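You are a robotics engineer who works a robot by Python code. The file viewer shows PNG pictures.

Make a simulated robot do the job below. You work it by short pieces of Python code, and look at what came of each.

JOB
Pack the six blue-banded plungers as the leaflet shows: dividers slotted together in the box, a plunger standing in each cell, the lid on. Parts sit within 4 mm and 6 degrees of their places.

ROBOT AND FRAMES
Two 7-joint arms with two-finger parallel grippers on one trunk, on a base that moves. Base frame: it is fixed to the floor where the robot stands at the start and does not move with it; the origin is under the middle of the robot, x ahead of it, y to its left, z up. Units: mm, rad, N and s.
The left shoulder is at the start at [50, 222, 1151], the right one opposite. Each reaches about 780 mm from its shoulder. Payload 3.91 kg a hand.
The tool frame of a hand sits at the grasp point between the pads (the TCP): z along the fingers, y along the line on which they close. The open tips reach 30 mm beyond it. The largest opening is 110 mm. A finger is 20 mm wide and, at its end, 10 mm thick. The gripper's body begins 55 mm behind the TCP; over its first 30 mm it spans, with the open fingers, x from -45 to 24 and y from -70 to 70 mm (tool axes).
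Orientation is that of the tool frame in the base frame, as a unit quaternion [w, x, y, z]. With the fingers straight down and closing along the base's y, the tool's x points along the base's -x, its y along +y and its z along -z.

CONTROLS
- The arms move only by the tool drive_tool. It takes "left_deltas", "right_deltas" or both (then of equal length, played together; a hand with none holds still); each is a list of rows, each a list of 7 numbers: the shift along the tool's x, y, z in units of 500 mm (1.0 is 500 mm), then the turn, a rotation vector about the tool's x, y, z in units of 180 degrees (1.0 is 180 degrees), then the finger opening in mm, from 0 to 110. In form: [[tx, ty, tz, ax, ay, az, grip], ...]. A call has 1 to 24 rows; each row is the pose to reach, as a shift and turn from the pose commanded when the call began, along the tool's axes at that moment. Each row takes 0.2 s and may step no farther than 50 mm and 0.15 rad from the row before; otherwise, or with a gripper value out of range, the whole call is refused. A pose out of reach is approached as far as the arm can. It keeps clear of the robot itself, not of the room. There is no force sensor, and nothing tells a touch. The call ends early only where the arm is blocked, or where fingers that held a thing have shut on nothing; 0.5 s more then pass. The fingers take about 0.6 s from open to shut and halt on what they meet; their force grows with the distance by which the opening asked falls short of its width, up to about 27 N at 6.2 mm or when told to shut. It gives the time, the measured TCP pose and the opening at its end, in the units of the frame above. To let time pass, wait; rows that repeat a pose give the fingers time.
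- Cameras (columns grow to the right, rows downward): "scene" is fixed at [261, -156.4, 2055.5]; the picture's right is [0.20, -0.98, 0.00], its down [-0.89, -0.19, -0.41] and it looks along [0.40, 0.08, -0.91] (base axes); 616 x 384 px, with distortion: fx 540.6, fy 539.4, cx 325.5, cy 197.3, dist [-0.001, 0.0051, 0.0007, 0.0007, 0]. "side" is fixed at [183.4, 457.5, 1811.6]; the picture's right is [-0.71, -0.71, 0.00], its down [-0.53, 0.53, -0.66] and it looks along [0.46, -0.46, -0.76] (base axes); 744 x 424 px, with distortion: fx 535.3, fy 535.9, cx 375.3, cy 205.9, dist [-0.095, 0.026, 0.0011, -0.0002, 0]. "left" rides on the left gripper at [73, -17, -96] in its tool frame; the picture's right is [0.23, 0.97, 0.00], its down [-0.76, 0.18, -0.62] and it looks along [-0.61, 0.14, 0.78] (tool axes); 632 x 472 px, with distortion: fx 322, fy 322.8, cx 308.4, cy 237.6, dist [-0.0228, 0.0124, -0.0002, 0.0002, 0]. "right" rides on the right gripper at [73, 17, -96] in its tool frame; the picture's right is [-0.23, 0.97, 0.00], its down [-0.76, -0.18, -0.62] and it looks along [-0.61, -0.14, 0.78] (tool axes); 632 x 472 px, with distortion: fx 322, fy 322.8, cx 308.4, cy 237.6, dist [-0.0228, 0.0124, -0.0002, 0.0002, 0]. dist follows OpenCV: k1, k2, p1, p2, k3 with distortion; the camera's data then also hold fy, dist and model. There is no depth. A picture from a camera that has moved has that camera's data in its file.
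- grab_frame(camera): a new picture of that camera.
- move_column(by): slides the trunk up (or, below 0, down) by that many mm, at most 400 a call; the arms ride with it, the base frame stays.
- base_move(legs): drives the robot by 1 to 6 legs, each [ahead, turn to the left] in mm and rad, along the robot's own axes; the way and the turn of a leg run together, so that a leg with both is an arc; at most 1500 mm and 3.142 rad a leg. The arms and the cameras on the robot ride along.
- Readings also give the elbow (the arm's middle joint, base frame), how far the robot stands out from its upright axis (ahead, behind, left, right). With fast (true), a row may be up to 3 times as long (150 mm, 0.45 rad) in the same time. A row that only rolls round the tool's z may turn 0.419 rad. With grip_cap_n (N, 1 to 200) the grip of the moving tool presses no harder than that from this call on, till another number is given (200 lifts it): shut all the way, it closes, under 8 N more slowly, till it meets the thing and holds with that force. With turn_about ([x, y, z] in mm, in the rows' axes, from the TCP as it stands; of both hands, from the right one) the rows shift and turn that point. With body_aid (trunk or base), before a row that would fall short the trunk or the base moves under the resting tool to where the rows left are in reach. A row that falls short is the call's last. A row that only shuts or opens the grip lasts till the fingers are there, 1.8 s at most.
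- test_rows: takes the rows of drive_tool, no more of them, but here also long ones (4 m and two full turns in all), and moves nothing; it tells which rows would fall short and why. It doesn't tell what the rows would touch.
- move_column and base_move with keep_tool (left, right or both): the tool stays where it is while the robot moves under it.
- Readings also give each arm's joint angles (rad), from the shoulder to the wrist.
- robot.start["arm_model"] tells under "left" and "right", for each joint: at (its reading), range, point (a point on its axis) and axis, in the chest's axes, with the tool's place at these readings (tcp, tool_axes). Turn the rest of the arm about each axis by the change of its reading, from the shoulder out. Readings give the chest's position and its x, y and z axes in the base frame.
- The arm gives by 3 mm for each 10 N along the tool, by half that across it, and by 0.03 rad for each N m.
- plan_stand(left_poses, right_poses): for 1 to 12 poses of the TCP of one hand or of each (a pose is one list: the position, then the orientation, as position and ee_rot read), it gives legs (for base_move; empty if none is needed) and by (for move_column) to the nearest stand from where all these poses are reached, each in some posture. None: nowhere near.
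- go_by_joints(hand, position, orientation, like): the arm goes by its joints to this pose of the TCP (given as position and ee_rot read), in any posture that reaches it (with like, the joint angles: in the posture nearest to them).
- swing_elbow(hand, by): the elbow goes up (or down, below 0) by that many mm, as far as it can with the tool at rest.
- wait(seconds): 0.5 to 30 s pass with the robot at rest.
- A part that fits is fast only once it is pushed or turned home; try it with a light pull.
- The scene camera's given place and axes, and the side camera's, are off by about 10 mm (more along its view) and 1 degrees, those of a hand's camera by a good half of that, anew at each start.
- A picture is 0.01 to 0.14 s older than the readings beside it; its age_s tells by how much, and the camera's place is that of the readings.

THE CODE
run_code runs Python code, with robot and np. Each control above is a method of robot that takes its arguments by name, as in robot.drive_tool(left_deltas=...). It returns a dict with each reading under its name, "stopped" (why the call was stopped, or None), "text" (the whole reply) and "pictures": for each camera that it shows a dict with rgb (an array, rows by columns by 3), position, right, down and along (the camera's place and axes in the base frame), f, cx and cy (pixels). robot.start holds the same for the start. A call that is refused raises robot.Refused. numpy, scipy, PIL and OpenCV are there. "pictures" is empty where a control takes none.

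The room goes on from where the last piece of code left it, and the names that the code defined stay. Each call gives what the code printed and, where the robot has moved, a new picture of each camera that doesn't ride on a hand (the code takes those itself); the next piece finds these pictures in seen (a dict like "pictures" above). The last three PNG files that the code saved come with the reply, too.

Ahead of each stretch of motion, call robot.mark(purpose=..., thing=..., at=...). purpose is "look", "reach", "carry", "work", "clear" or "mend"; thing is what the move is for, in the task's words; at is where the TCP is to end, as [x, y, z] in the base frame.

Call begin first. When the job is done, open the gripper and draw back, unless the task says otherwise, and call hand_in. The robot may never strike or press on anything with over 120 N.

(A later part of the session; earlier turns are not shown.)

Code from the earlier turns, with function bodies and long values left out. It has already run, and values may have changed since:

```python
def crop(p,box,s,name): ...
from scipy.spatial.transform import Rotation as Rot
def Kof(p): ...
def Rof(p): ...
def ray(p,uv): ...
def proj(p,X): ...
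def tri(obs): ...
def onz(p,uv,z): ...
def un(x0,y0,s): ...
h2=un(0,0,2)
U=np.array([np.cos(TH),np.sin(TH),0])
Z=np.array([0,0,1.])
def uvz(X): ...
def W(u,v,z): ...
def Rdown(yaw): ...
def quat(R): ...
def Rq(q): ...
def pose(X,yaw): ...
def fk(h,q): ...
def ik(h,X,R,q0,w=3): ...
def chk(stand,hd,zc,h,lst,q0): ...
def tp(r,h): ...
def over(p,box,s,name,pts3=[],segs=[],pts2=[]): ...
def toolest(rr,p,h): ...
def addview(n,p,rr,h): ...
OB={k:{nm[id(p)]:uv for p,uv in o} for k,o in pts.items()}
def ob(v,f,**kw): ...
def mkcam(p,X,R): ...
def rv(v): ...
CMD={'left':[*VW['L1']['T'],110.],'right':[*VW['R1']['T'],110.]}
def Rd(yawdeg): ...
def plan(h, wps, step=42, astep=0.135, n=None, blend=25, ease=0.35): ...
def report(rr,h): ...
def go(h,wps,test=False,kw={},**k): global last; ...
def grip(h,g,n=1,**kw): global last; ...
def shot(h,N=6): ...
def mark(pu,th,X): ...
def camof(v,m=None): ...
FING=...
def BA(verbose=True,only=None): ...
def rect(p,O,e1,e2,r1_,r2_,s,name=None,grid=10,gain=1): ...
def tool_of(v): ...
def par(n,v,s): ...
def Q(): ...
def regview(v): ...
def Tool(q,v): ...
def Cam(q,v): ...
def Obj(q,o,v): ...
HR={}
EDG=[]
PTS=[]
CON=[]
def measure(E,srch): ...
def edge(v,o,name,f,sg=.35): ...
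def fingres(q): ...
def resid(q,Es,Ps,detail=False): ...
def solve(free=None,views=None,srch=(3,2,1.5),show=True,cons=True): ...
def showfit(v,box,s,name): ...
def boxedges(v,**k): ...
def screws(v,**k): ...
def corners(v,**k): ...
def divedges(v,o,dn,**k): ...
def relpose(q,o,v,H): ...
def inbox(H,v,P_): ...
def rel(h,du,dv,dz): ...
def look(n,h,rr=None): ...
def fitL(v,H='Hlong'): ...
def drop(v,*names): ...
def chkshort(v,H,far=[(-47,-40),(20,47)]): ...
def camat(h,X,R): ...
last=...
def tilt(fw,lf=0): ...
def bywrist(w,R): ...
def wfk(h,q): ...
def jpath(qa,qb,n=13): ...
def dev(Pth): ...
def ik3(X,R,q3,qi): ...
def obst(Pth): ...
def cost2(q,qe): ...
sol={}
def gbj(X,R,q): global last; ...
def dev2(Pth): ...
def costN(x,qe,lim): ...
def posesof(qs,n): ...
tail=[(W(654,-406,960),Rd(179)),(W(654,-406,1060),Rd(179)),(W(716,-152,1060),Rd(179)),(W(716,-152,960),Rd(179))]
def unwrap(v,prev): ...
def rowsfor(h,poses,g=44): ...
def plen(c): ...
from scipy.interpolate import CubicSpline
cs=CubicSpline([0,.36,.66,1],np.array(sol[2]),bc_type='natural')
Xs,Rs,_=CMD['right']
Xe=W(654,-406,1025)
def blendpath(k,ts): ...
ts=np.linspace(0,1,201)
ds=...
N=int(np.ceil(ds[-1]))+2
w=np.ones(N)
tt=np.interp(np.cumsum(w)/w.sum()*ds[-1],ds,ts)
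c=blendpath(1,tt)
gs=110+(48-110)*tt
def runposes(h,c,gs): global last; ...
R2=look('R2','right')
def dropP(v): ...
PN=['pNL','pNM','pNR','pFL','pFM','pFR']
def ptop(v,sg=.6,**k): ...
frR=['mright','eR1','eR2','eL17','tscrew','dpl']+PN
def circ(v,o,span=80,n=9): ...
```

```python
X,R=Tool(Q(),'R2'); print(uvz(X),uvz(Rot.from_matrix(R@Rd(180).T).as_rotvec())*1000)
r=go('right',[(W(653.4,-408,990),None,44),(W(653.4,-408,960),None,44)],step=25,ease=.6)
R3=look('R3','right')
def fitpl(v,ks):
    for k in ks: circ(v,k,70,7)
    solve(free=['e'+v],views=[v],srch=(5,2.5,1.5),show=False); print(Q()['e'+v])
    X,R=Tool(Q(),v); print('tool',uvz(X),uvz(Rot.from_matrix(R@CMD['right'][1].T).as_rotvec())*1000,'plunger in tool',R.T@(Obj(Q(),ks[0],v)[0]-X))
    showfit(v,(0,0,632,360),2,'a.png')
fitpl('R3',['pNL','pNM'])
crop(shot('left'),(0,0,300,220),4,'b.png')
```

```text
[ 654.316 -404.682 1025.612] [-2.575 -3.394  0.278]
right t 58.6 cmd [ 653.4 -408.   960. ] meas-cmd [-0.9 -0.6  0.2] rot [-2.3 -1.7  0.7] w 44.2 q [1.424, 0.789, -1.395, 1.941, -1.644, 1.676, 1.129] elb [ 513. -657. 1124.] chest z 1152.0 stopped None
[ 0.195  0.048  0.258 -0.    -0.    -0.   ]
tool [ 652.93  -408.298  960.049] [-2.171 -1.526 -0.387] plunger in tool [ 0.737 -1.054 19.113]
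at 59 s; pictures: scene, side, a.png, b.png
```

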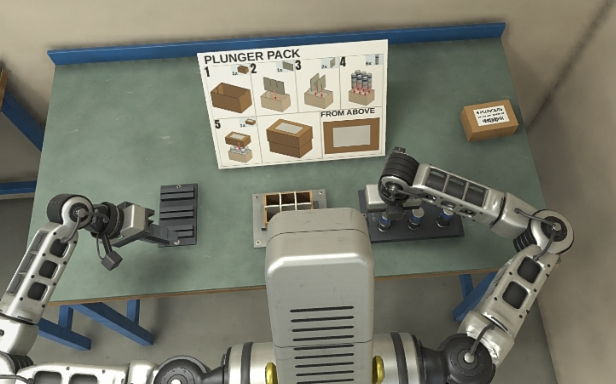

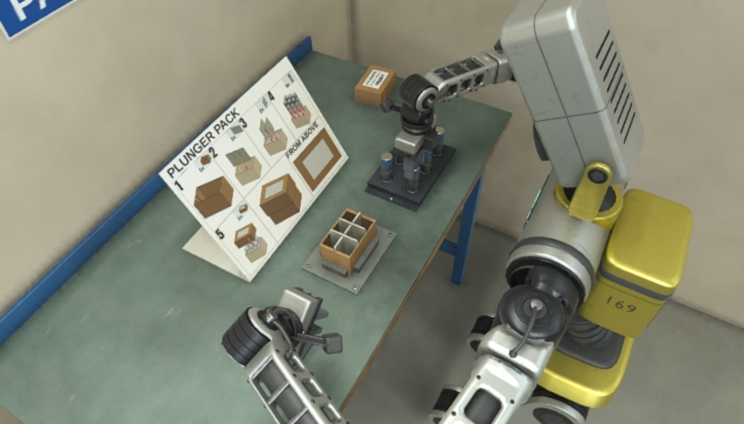

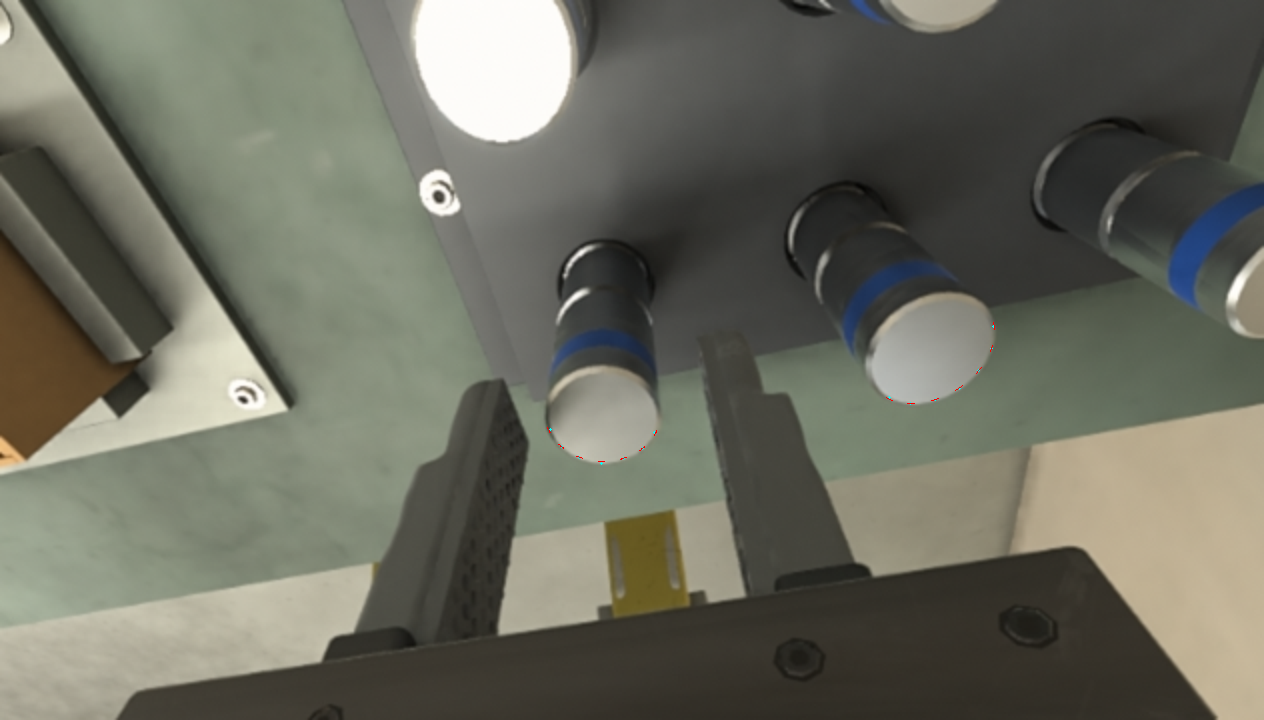

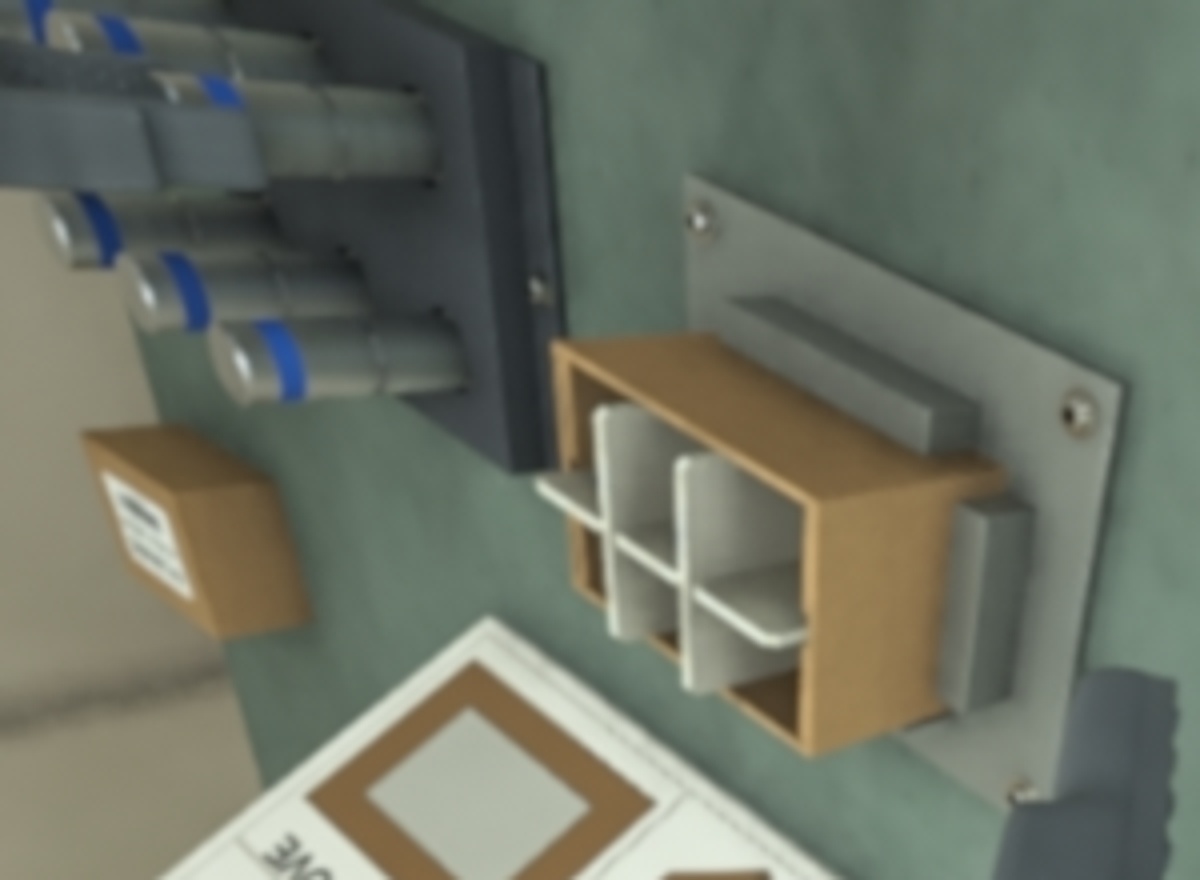

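```python
grip('right',0)
print(uvz(Obj(Q(),'box','R3')[0]))
CELL={a+b:np.array([698.5+du+.0014*dv,-186.5+dv]) for a,du in(('N',-17.6),('F',17.6)) for b,dv in(('L',34.95),('M',.3),('R',-34.65))}
c=CELL['NM']+[-.5,0]
mark('carry','first plunger',W(*c,964))
r=go('right',[(W(653.4,-408,1050),None,None),(W(675,-240,1068),None,None),(W(*c,1052),None,None)],step=32,blend=45,ease=.7)
R4=look('R4','right'); Lx=shot('left')
crop(R4,(100,0,540,330),2.8,'a.png'); crop(Lx,(0,0,300,220),4,'b.png')
```

```text
right t 59.3 cmd [ 653.4 -408.   960. ] meas-cmd [-1.  -0.5  0.3] rot [-2.3 -1.7  0.7] w 25.5 q [1.424, 0.789, -1.395, 1.941, -1.644, 1.676, 1.129] elb [ 513. -657. 1124.] chest z 1152.0 stopped None
[ 698.455 -186.516  918.331]
right t 63.1 cmd [ 680.4 -186.2 1052. ] meas-cmd [0.1 0.4 0. ] rot [-2.3 -1.7  0.7] w 25.5 q [1.738, 0.042, -1.482, 1.34, -1.429, 1.703, 1.306] elb [ 586. -453. 1203.] chest z 1151.3 stopped None
at 63 s; pictures: scene, side, a.png, b.png
```

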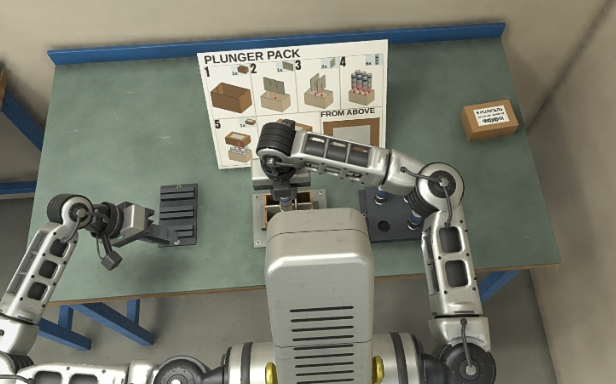

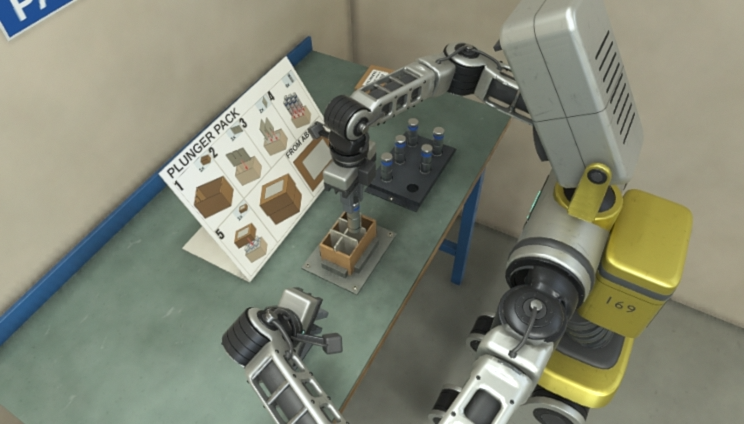

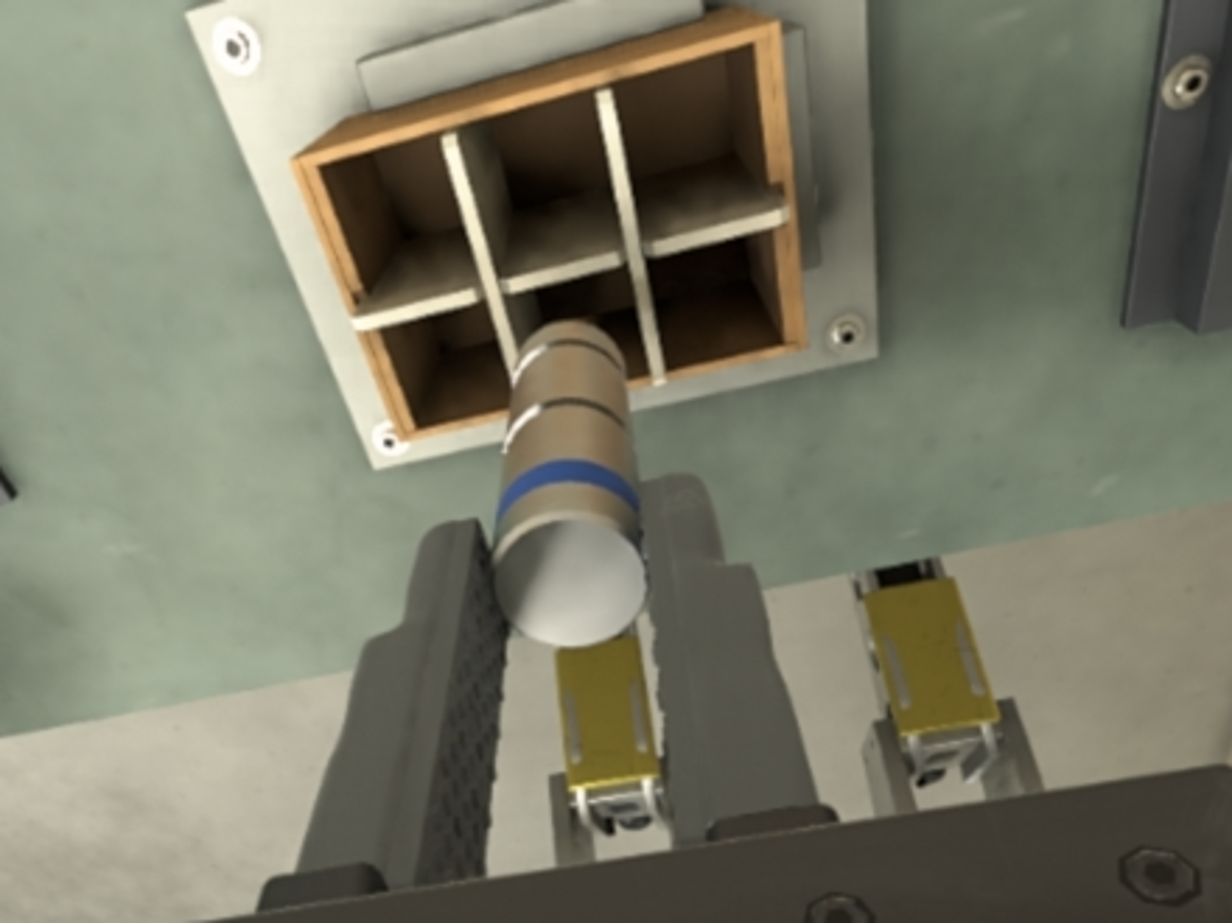

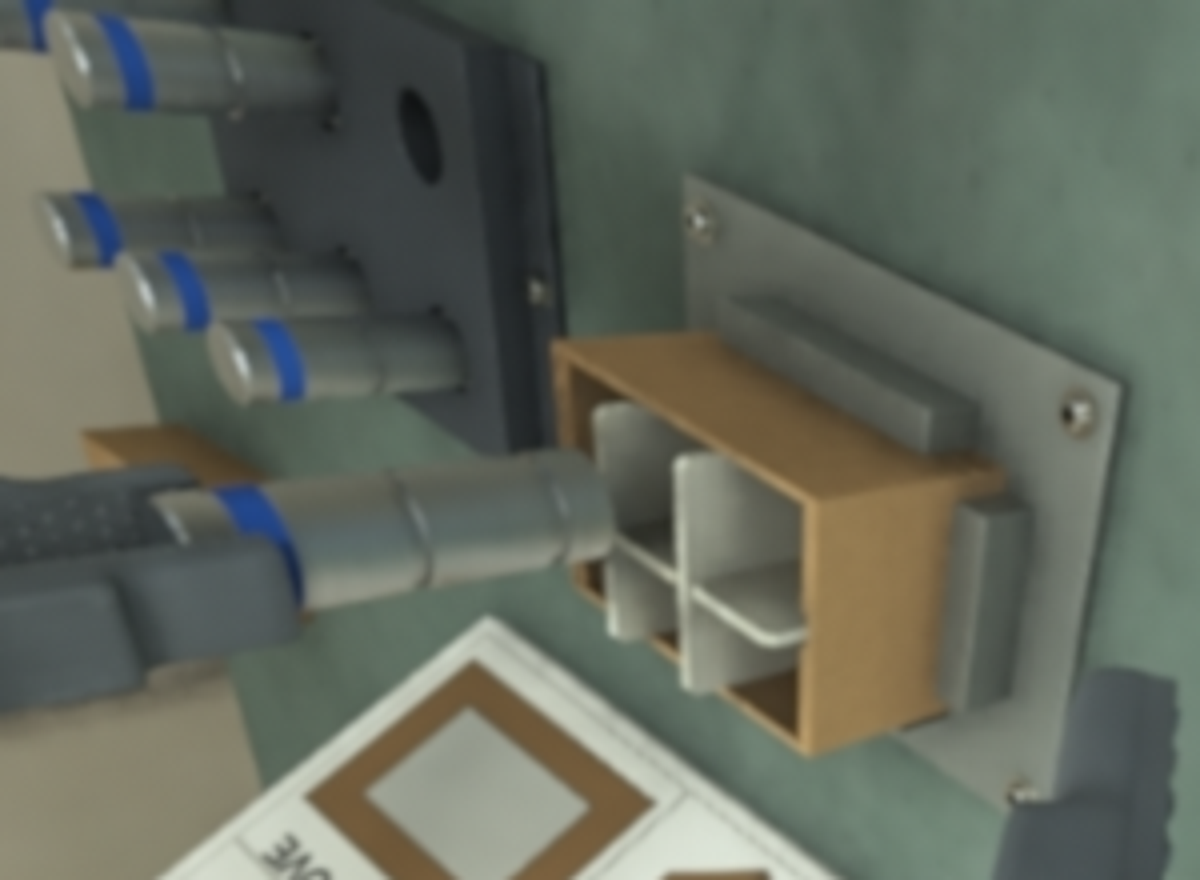

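```python
boxedges('R4',oF=[(-52,52)],iF=[(-47,47)],oR=[(-32,-12),(8,32)],iR=[(-30,-14),(8,30)],oL=[(-32,-14),(8,32)],iL=[(-30,-14),(8,30)],oN=[(-52,-24),(26,50)],iN=[(-47,-24),(26,47)])
solve(free=['eR4'],views=['R4'],srch=(4,2,1.5))
def lookL(n):
    look(n,'left'); boxedges(n,oN=[(-52,52)],oL=[(-33,-5),(15,33)],pN=[(-85,85)],pL=[(-65,20)],pR=[(-66,-30)])
    solve(free=['e'+n],views=[n],srch=(3,2,1.5),show=False); return Cam(Q(),n)
cL=lookL('L18')
solve(free=frR+['eR3','eR4'],views=['R1','R2','R3','R4'],srch=(0,),show=False); print(Q()['mright'],Q()['eR4'])
def cyl(O,R,zs=(0,86),r=13):
    a=np.linspace(0,2*np.pi,25); out=[]
    for z in zs:
        Pp=[O+R@np.array([r*np.cos(t),r*np.sin(t),z]) for t in a]; out+=list(zip(Pp,Pp[1:]))
    return out
X,R=Tool(Q(),'R4'); O=X+R@np.array([.7,0,19.1]); print(uvz(X),uvz(O+R[:,2]*86),CELL['NM'])
over(Cam(Q(),'R4'),(220,60,390,250),6,'a.png',segs=cyl(O,R,(1,85)))
over(cL,(20,70,220,190),6,'b.png',segs=cyl(O,R,(1,85)))
for k in PN: print(k,Q()[k][:3])
```

```text
eR4 [-0.89  0.17  0.58 -0.52  0.93 -0.95] +- [0.19 0.18 0.18 1.2  1.37 0.96]
[]
[ 5.263  3.509 -4.029 -0.001 -0.01   0.005] [-0.716  0.25   0.449 -0.     0.001 -0.001]
[ 679.369 -184.442 1052.197] [ 680.084 -184.743  947.097] [ 680.9 -186.2]
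pNL [ 653.712 -407.233  941.245]
pNM [ 653.467 -477.538  941.312]
pNR [ 652.991 -547.521  941.226]
pFL [ 723.909 -407.633  941.213]
pFM [ 723.458 -477.604  941.238]
pFR [ 724.    -545.3    941.245]
at 63 s; pictures: a.png, b.png
```

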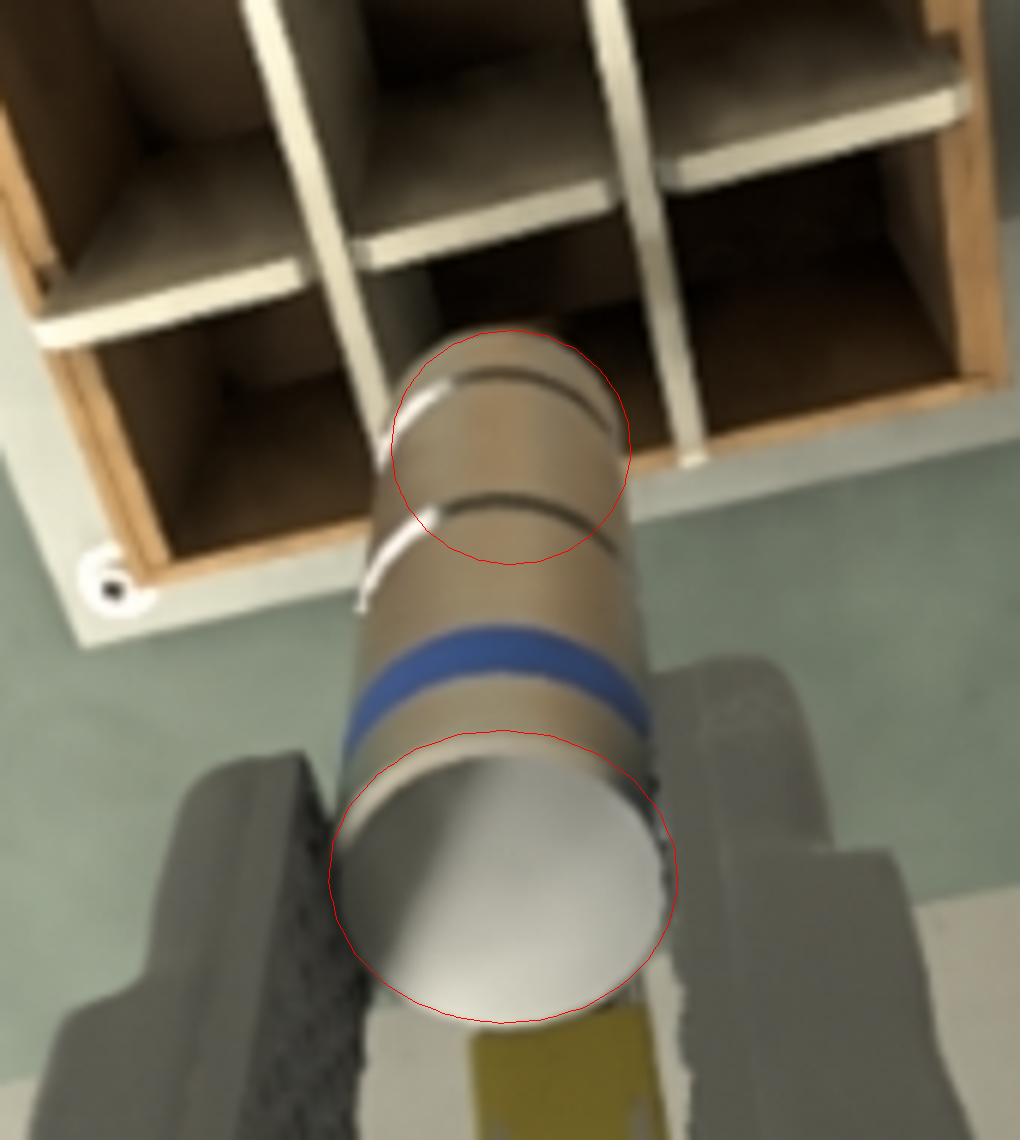

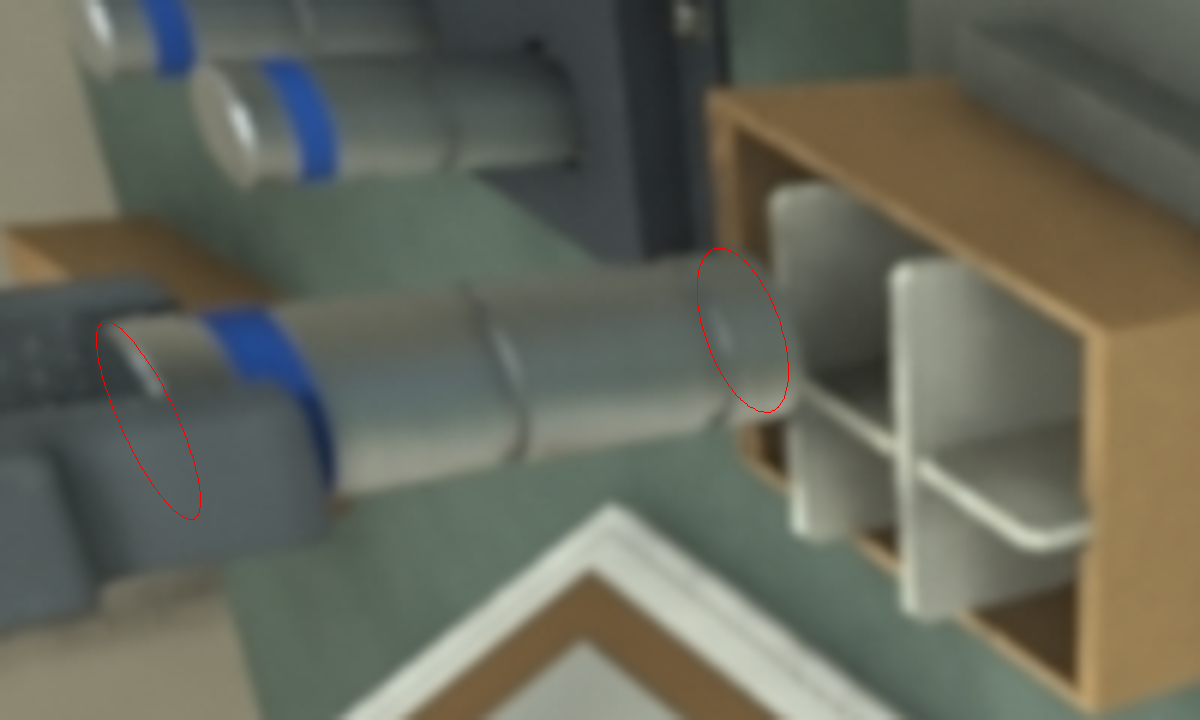

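```python
r=go('right',[(rel('right',.6,-1.3,-10),None,None),(rel('right',.6,-1.3,-88.5),None,None)],n=8,ease=.8)
R5=look('R5','right')
def boxR(v,**k):
    boxedges(v,**(k or dict(oF=[(-52,52)],iF=[(-47,47)],oR=[(-32,-14),(8,32)],iR=[(-30,-16),(8,30)],iL=[(-30,-16),(8,30)])))
    solve(free=['e'+v],views=[v],srch=(4,2,1.5)); X,R=Tool(Q(),v); print('tool',uvz(X),'-cmd',uvz(X-CMD['right'][0])); return X,R
X,R=boxR('R5'); O=X+R@np.array([.7,0,19.1]); print(uvz(O),uvz(O+R[:,2]*88))
over(Cam(Q(),'R5'),(60,0,520,330),2.7,'a.png',segs=cyl(O,R,(1,)))
crop(shot('left'),(20,60,260,200),5,'b.png')
```

```text
right t 65.1 cmd [ 681.  -187.5  963.5] meas-cmd [0.6 3.3 0.2] rot [-2.   0.3 -3.3] w 25.5 q [1.595, 0.061, -1.588, 1.395, -1.545, 1.56, 1.325] elb [ 591. -456. 1158.] chest z 1151.3 stopped None
eR5 [-0.1  -0.7   0.55  0.08 -0.09 -0.53] +- [0.07 0.08 0.12 1.19 1.17 0.88]
[('R5', 'box', 'oR', 4, 0.64, 0.5)]
tool [ 679.859 -185.486  964.164] -cmd [-1.141  2.014  0.664]
[ 680.557 -185.514  945.064] [ 680.546 -185.638  857.064]
at 65 s; pictures: scene, side, a.png, b.png
```

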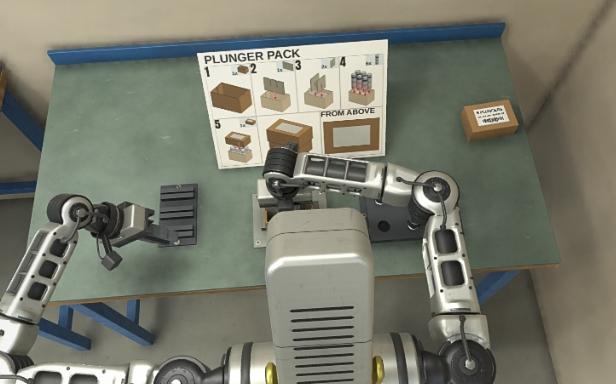

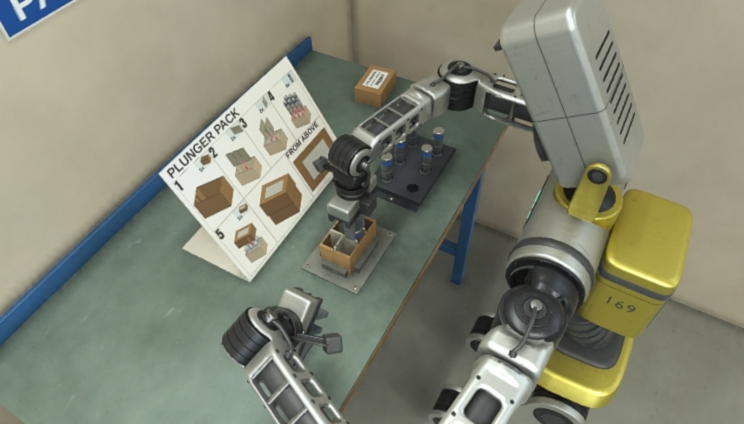

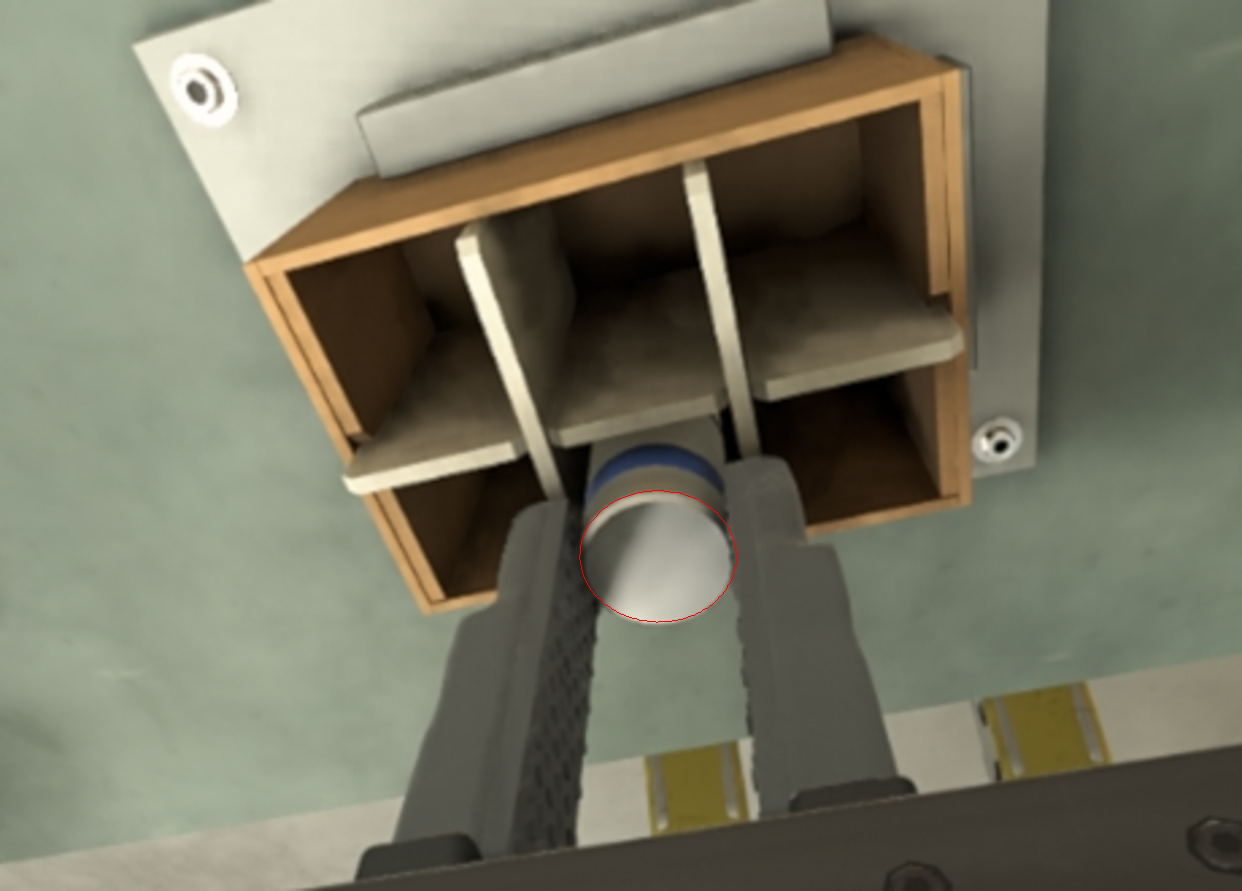

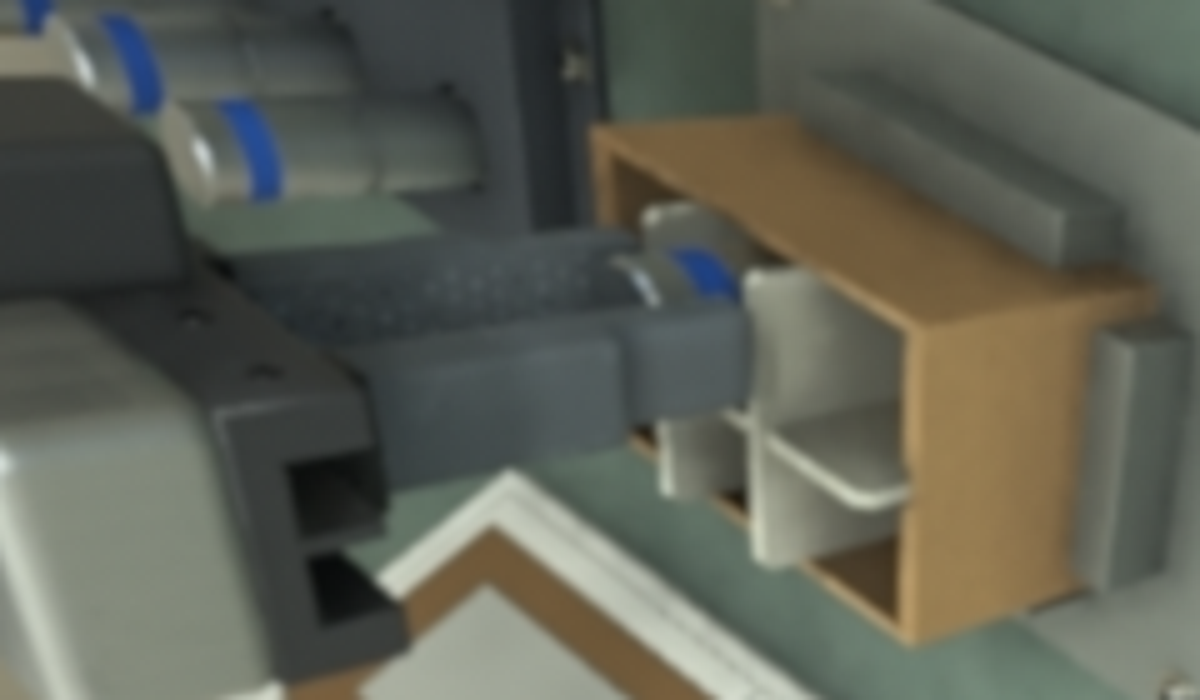

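```python
mark('clear','first plunger',rel('right',0,0,40))
grip('right',38)
R6=look('R6','right'); X,R=boxR('R6')
def placed(v,name,c,span=80):
    par(name,[c[0],c[1],945,0,0,0],[3,3,3,1e-4,1e-4,1e-4]); circ(v,name,span,11); solve(free=[name],views=[v],srch=(4,2,1.5),show=False); print(name,Q()[name][:3],'off',Q()[name][:2]-c)
placed('R6','cNM',CELL['NM'],110)
showfit('R6',(60,0,520,330),2.7,'b.png')
p=Q()['pFL']; T=W(p[0]+.2,p[1],960)
mark('reach','second plunger',T)
r=go('right',[(rel('right',0,0,50),None,None),(T+55*Z,None,44),(T,None,None)],step=34,blend=28,ease=.6)
R7=look('R7','right'); fitpl('R7',['pFL','pFM'])
```

```text
right t 65.6 cmd [ 681.  -187.5  963.5] meas-cmd [0.8 3.3 0.3] rot [-2.   0.3 -3.3] w 38.3 q [1.595, 0.061, -1.588, 1.393, -1.545, 1.56, 1.323] elb [ 591. -456. 1158.] chest z 1151.3 stopped None
eR6 [-0.14 -0.65  0.6   0.13 -0.15 -0.68] +- [0.07 0.08 0.12 1.19 1.18 0.89]
[('R6', 'box', 'oR', 4, 0.75, 0.49)]
tool [ 680.108 -185.412  964.302] -cmd [-0.892  2.088  0.802]
cNM [ 681.577 -185.17   946.554] off [0.676 1.03 ]
right t 69.2 cmd [ 724.1 -407.6  960. ] meas-cmd [-1.7  1.4  0.8] rot [ 1.7 -2.3 -1.3] w 44.5 q [1.562, 0.661, -1.557, 1.616, -1.578, 1.576, 0.946] elb [ 537. -628. 1152.] chest z 1151.3 stopped None
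[ 0.833  0.16  -0.302 -0.001 -0.    -0.001]
tool [ 723.048 -406.423  960.19 ] [ 1.273 -2.387 -1.765] plunger in tool [ 0.818  1.233 18.978]
at 69 s; pictures: scene, side, b.png, a.png
```

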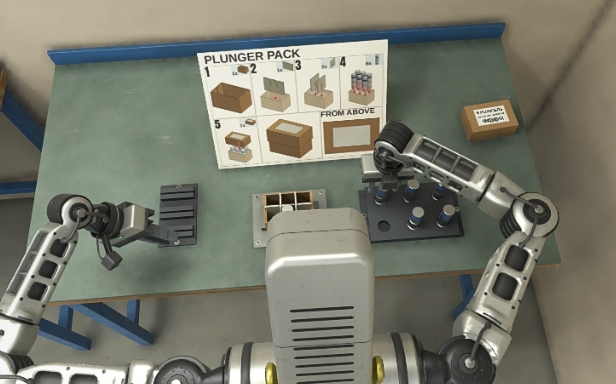

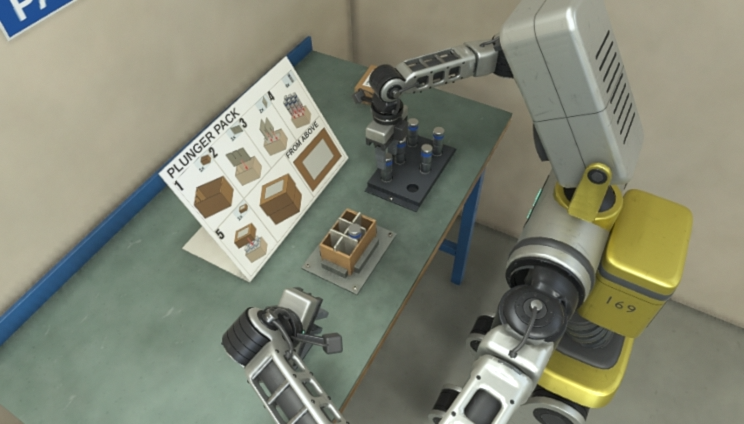

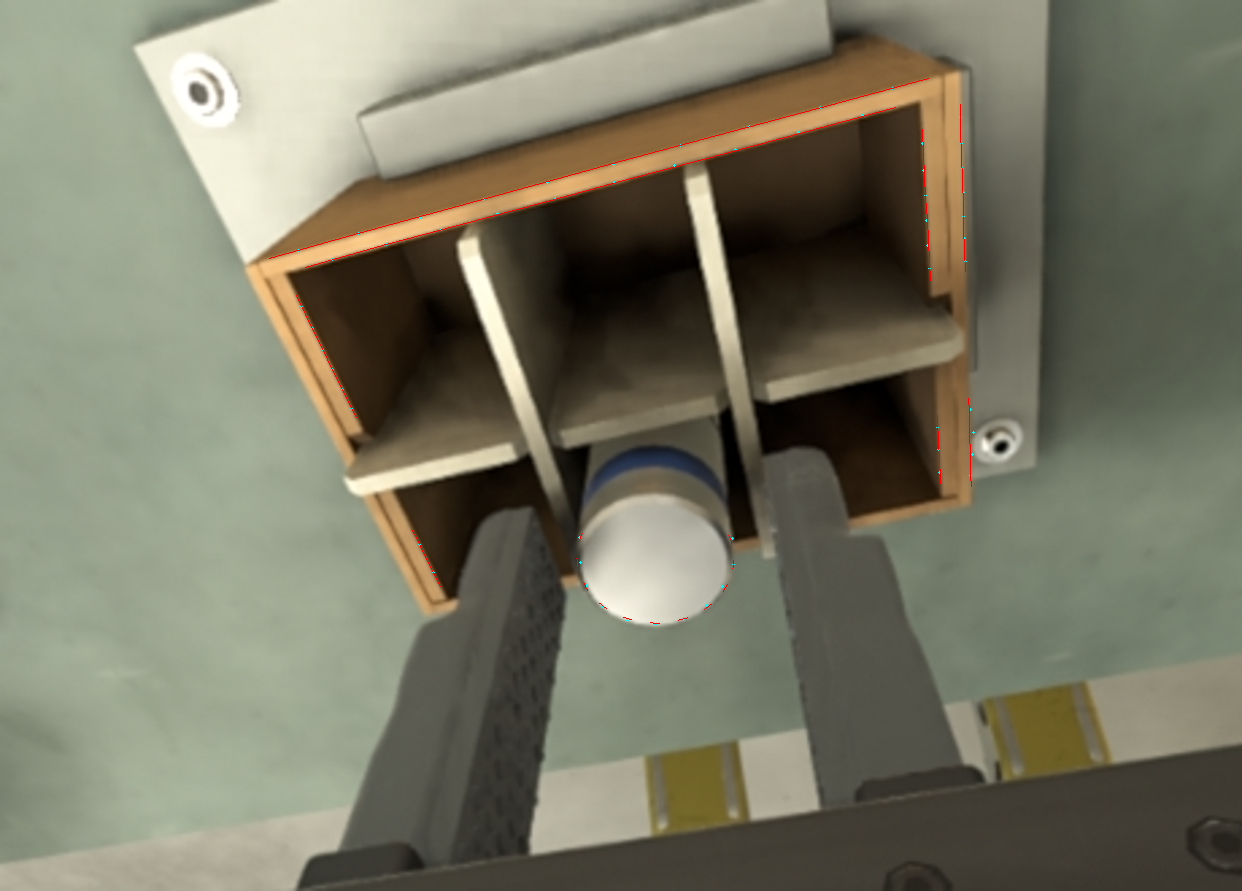

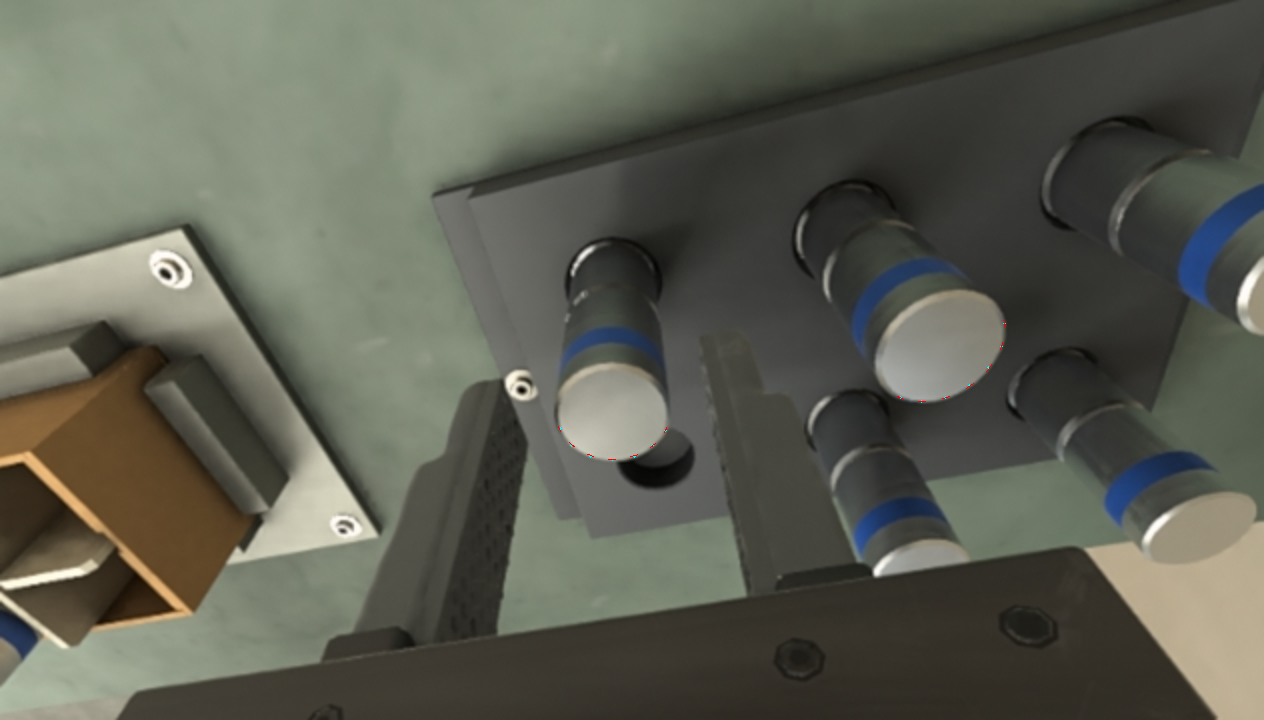

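```python
OFF=np.array([-1.0,2.0]); cnt=[7]
def nv(): cnt[0]+=1; return 'R%d'%cnt[0]
def carry(thing,cell,px):
    R=CMD['right'][1]; s=uvz(CMD['right'][0]); c=CELL[cell]-OFF-uvz(R@np.array([px,-.3,0]))[:2]
    mark('carry',thing,W(*c,964))
    d=(c-s[:2]); d/=np.linalg.norm(d)
    return go('right',[(W(s[0],s[1],1072),None,None),(W(*(c-25*d),1082),None,None),(W(*c,1060),None,None)],step=36,blend=45,ease=.7)
def hover(cell,px,**k):
    v=nv(); look(v,'right'); X,R=boxR(v,**k); O=X+R@np.array([px,-.3,19.1]); b=uvz(O+R[:,2]*88); print('bottom',b,'off',b[:2]-CELL[cell])
    over(Cam(Q(),v),(150,0,470,260),4,'a.png',segs=cyl(O,R,(1,87))+[[Obj(Q(),E['o'],v)[0]+Obj(Q(),E['o'],v)[1]@np.array(x,float) for x in E['f'](Q())] for E in EDG if E['v']==v])
    cL=lookL('L'+v); over(cL,(20,60,260,200),5,'b.png',segs=cyl(O,R,(1,87))); return CELL[cell]-b[:2]
grip('right',0)
carry('second plunger','FM',.7)
corr=hover('FM',.7,oF=[(-52,52)],iF=[(-47,47)],oR=[(-32,-12),(8,32)],iR=[(-30,-14),(8,30)],iL=[(8,30)])
```

```text
right t 70.1 cmd [ 724.1 -407.6  960. ] meas-cmd [-1.8  1.2  0.9] rot [ 1.7 -2.3 -1.3] w 25.3 q [1.562, 0.663, -1.557, 1.618, -1.578, 1.576, 0.946] elb [ 537. -628. 1152.] chest z 1151.3 stopped None
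right t 74.0 cmd [ 716.4 -188.5 1060. ] meas-cmd [0.8 1.9 1.5] rot [ 1.7 -2.3 -1.3] w 25.3 q [1.752, -0.003, -1.494, 1.15, -1.435, 1.71, 1.162] elb [ 583. -442. 1207.] chest z 1152.0 stopped None
eR8 [ 0.01 -0.3  -0.43 -0.12 -0.05 -0.44] +- [0.19 0.19 0.33 1.16 1.17 1.1 ]
[('R8', 'box', 'oR', 2, 0.44, 0.15)]
tool [ 716.341 -187.245 1059.953] -cmd [-0.059  1.255 -0.047]
bottom [ 717.273 -186.742  952.856] off [ 1.172 -0.542]
at 74 s; pictures: scene, side, a.png, b.png
```

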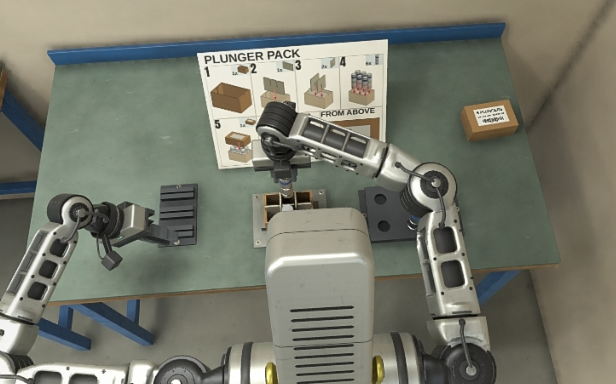

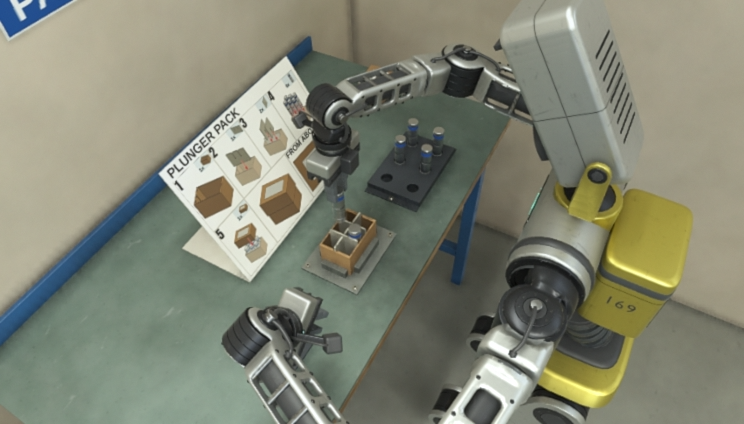

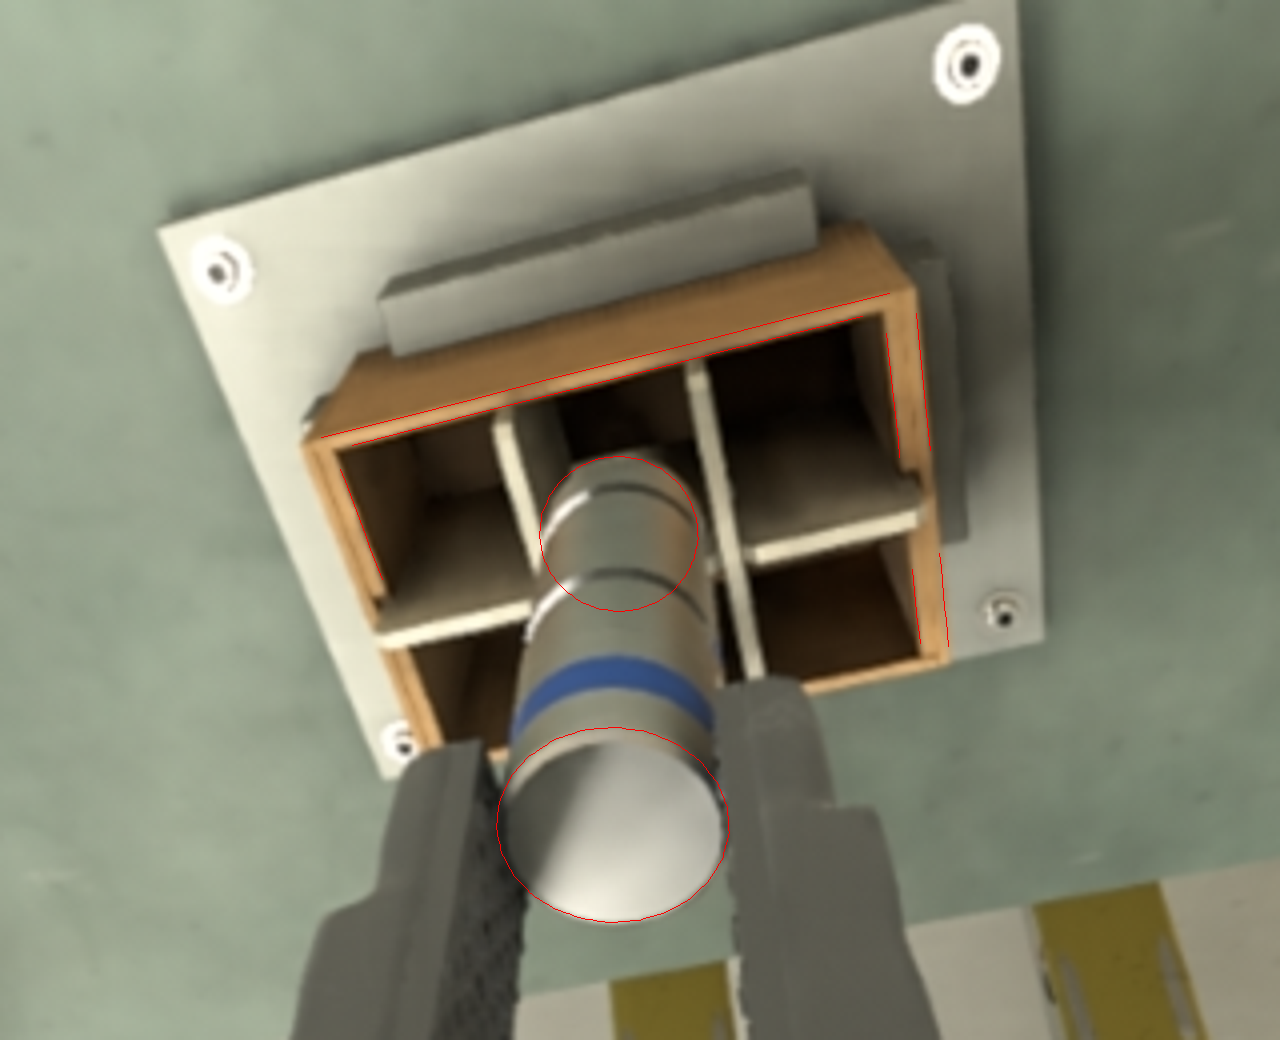

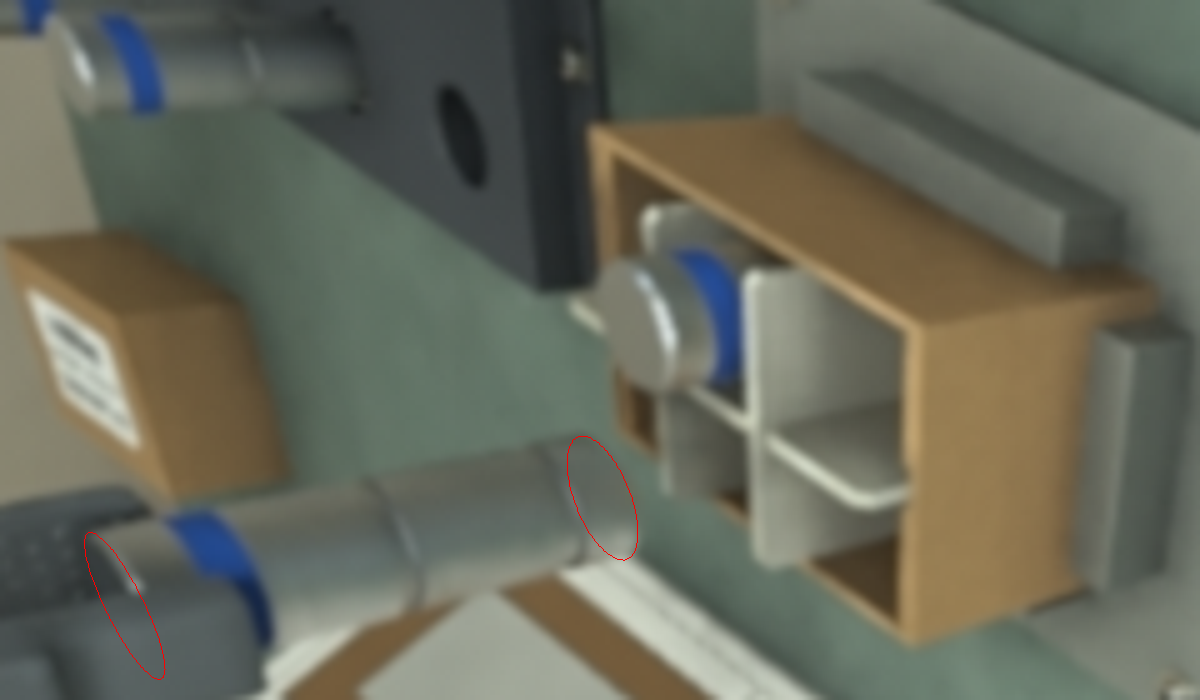

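```python
def slipres(v,px):
    X,R=Tool(Q(),v); HR['Hp']=np.diag([1,-1,-1.]); par('Hp',[px,-.3,19.1,0,0,0],[3,3,.01,1e-4,1e-4,1e-4]); n0=len(EDG); circ(v,'Hp',50,7)
    solve(free=['Hp'],views=[v],srch=(5,2),show=False); ok=sum(len(E['uv']) for E in EDG[n0:]); del EDG[n0:]; return Q()['Hp'][:2]-[px,-.3],ok
def setin(thing,cell,px,corr,g=36,**k):
    dz=963.5-CMD['right'][0][2]
    go('right',[(rel('right',*corr,-10),None,None),(rel('right',*corr,dz),None,None)],n=8,ease=.8)
    v=nv(); look(v,'right'); X,R=boxR(v,**k); sl,ok=slipres(v,px); print('slip',sl,ok)
    O=X+R@np.array([px,-.3,19.1]); print('top',uvz(O),'off',uvz(O)[:2]-CELL[cell])
    over(Cam(Q(),v),(60,0,560,330),2.5,'b.png',segs=cyl(O,R,(1,)))
    assert X[2]<967 and np.abs(sl).max()<1.3 and ok>=5
    mark('clear',thing,rel('right',0,0,40)); grip('right',g)
    v=nv(); look(v,'right'); boxR(v,**k); par('c'+cell,[*CELL[cell],945.2,0,0,0],[3,3,.3,1e-4,1e-4,1e-4]); circ(v,'c'+cell,70,9); solve(free=['c'+cell],views=[v],srch=(4,2),show=False); print('placed off',Q()['c'+cell][:2]-CELL[cell])
    showfit(v,(60,0,560,330),2.5,'b.png')
def reach(thing,k,yaw,px,off=(-.8,.8),others=[]):
    p=Q()[k]; R=Rd(yaw); T=W(p[0]-off[0],p[1]-off[1],960)-R[:,0]*px
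    mark('reach',thing,T)
    go('right',[(rel('right',0,0,52),None,None),(T+55*Z,R,44),(T,None,None)],step=36,blend=28,ease=.6,astep=.125)
    v=nv(); look(v,'right'); fitpl(v,[k]+others); X,R=Tool(Q(),v); return (R.T@(Obj(Q(),k,v)[0]-X))
setin('second plunger','FM',.7,corr*.7,g=38,oF=[(-52,52)],iF=[(-47,47)],oR=[(8,32)],iR=[(-30,-16),(8,30)],iL=[(8,30)])
pt=reach('third plunger','pFM',225,-3)
```

```text
right t 75.8 cmd [ 715.6 -188.1  963.5] meas-cmd [ 0.9 -0.   0.7] rot [ 1.7 -2.3 -1.3] w 25.3 q [1.597, 0.026, -1.595, 1.229, -1.539, 1.553, 1.194] elb [ 592. -450. 1157.] chest z 1152.0 stopped None
eR9 [ 0.07 -0.06  0.19  0.01  0.08  0.22] +- [0.11 0.09 0.16 1.18 1.19 1.04]
[('R9', 'box', 'iF', 7, -0.13, 0.56)]
tool [ 715.923 -188.376  964.541] -cmd [ 0.343 -0.256  1.041]
slip [-0.312 -0.33 ] 7
top [ 716.662 -188.039  945.443] off [ 0.562 -1.839]
right t 76.5 cmd [ 715.6 -188.1  963.5] meas-cmd [ 0.4 -0.2 -0.7] rot [ 1.7 -2.3 -1.3] w 38.3 q [1.595, 0.024, -1.597, 1.227, -1.541, 1.553, 1.194] elb [ 592. -450. 1157.] chest z 1152.0 stopped None
eR10 [0.55 0.14 0.53 0.36 0.12 0.88] +- [0.14 0.1  0.16 1.23 1.2  1.26]
[('R10', 'box', 'oF', 0, None, None), ('R10', 'box', 'iF', 7, -0.12, 0.66)]
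tool [ 716.168 -188.048  963.649] -cmd [0.588 0.072 0.149]
placed off [ 0.251 -1.873]
right t 80.5 cmd [ 726.4 -476.3  960. ] meas-cmd [-1.6  1.9  0. ] rot [-2.4  1.4 -3.8] w 44.4 q [1.564, 0.817, -1.566, 1.613, -1.576, 1.574, 0.003] elb [ 510. -661. 1151.] chest z 1152.2 stopped None
[ 0.468  0.001 -0.103  0.    -0.     0.   ]
tool [ 725.706 -474.979  959.342] [-2.824  1.111 -2.641] plunger in tool [-3.395  0.254 18.113]
at 80 s; pictures: scene, side, b.png, a.png
```

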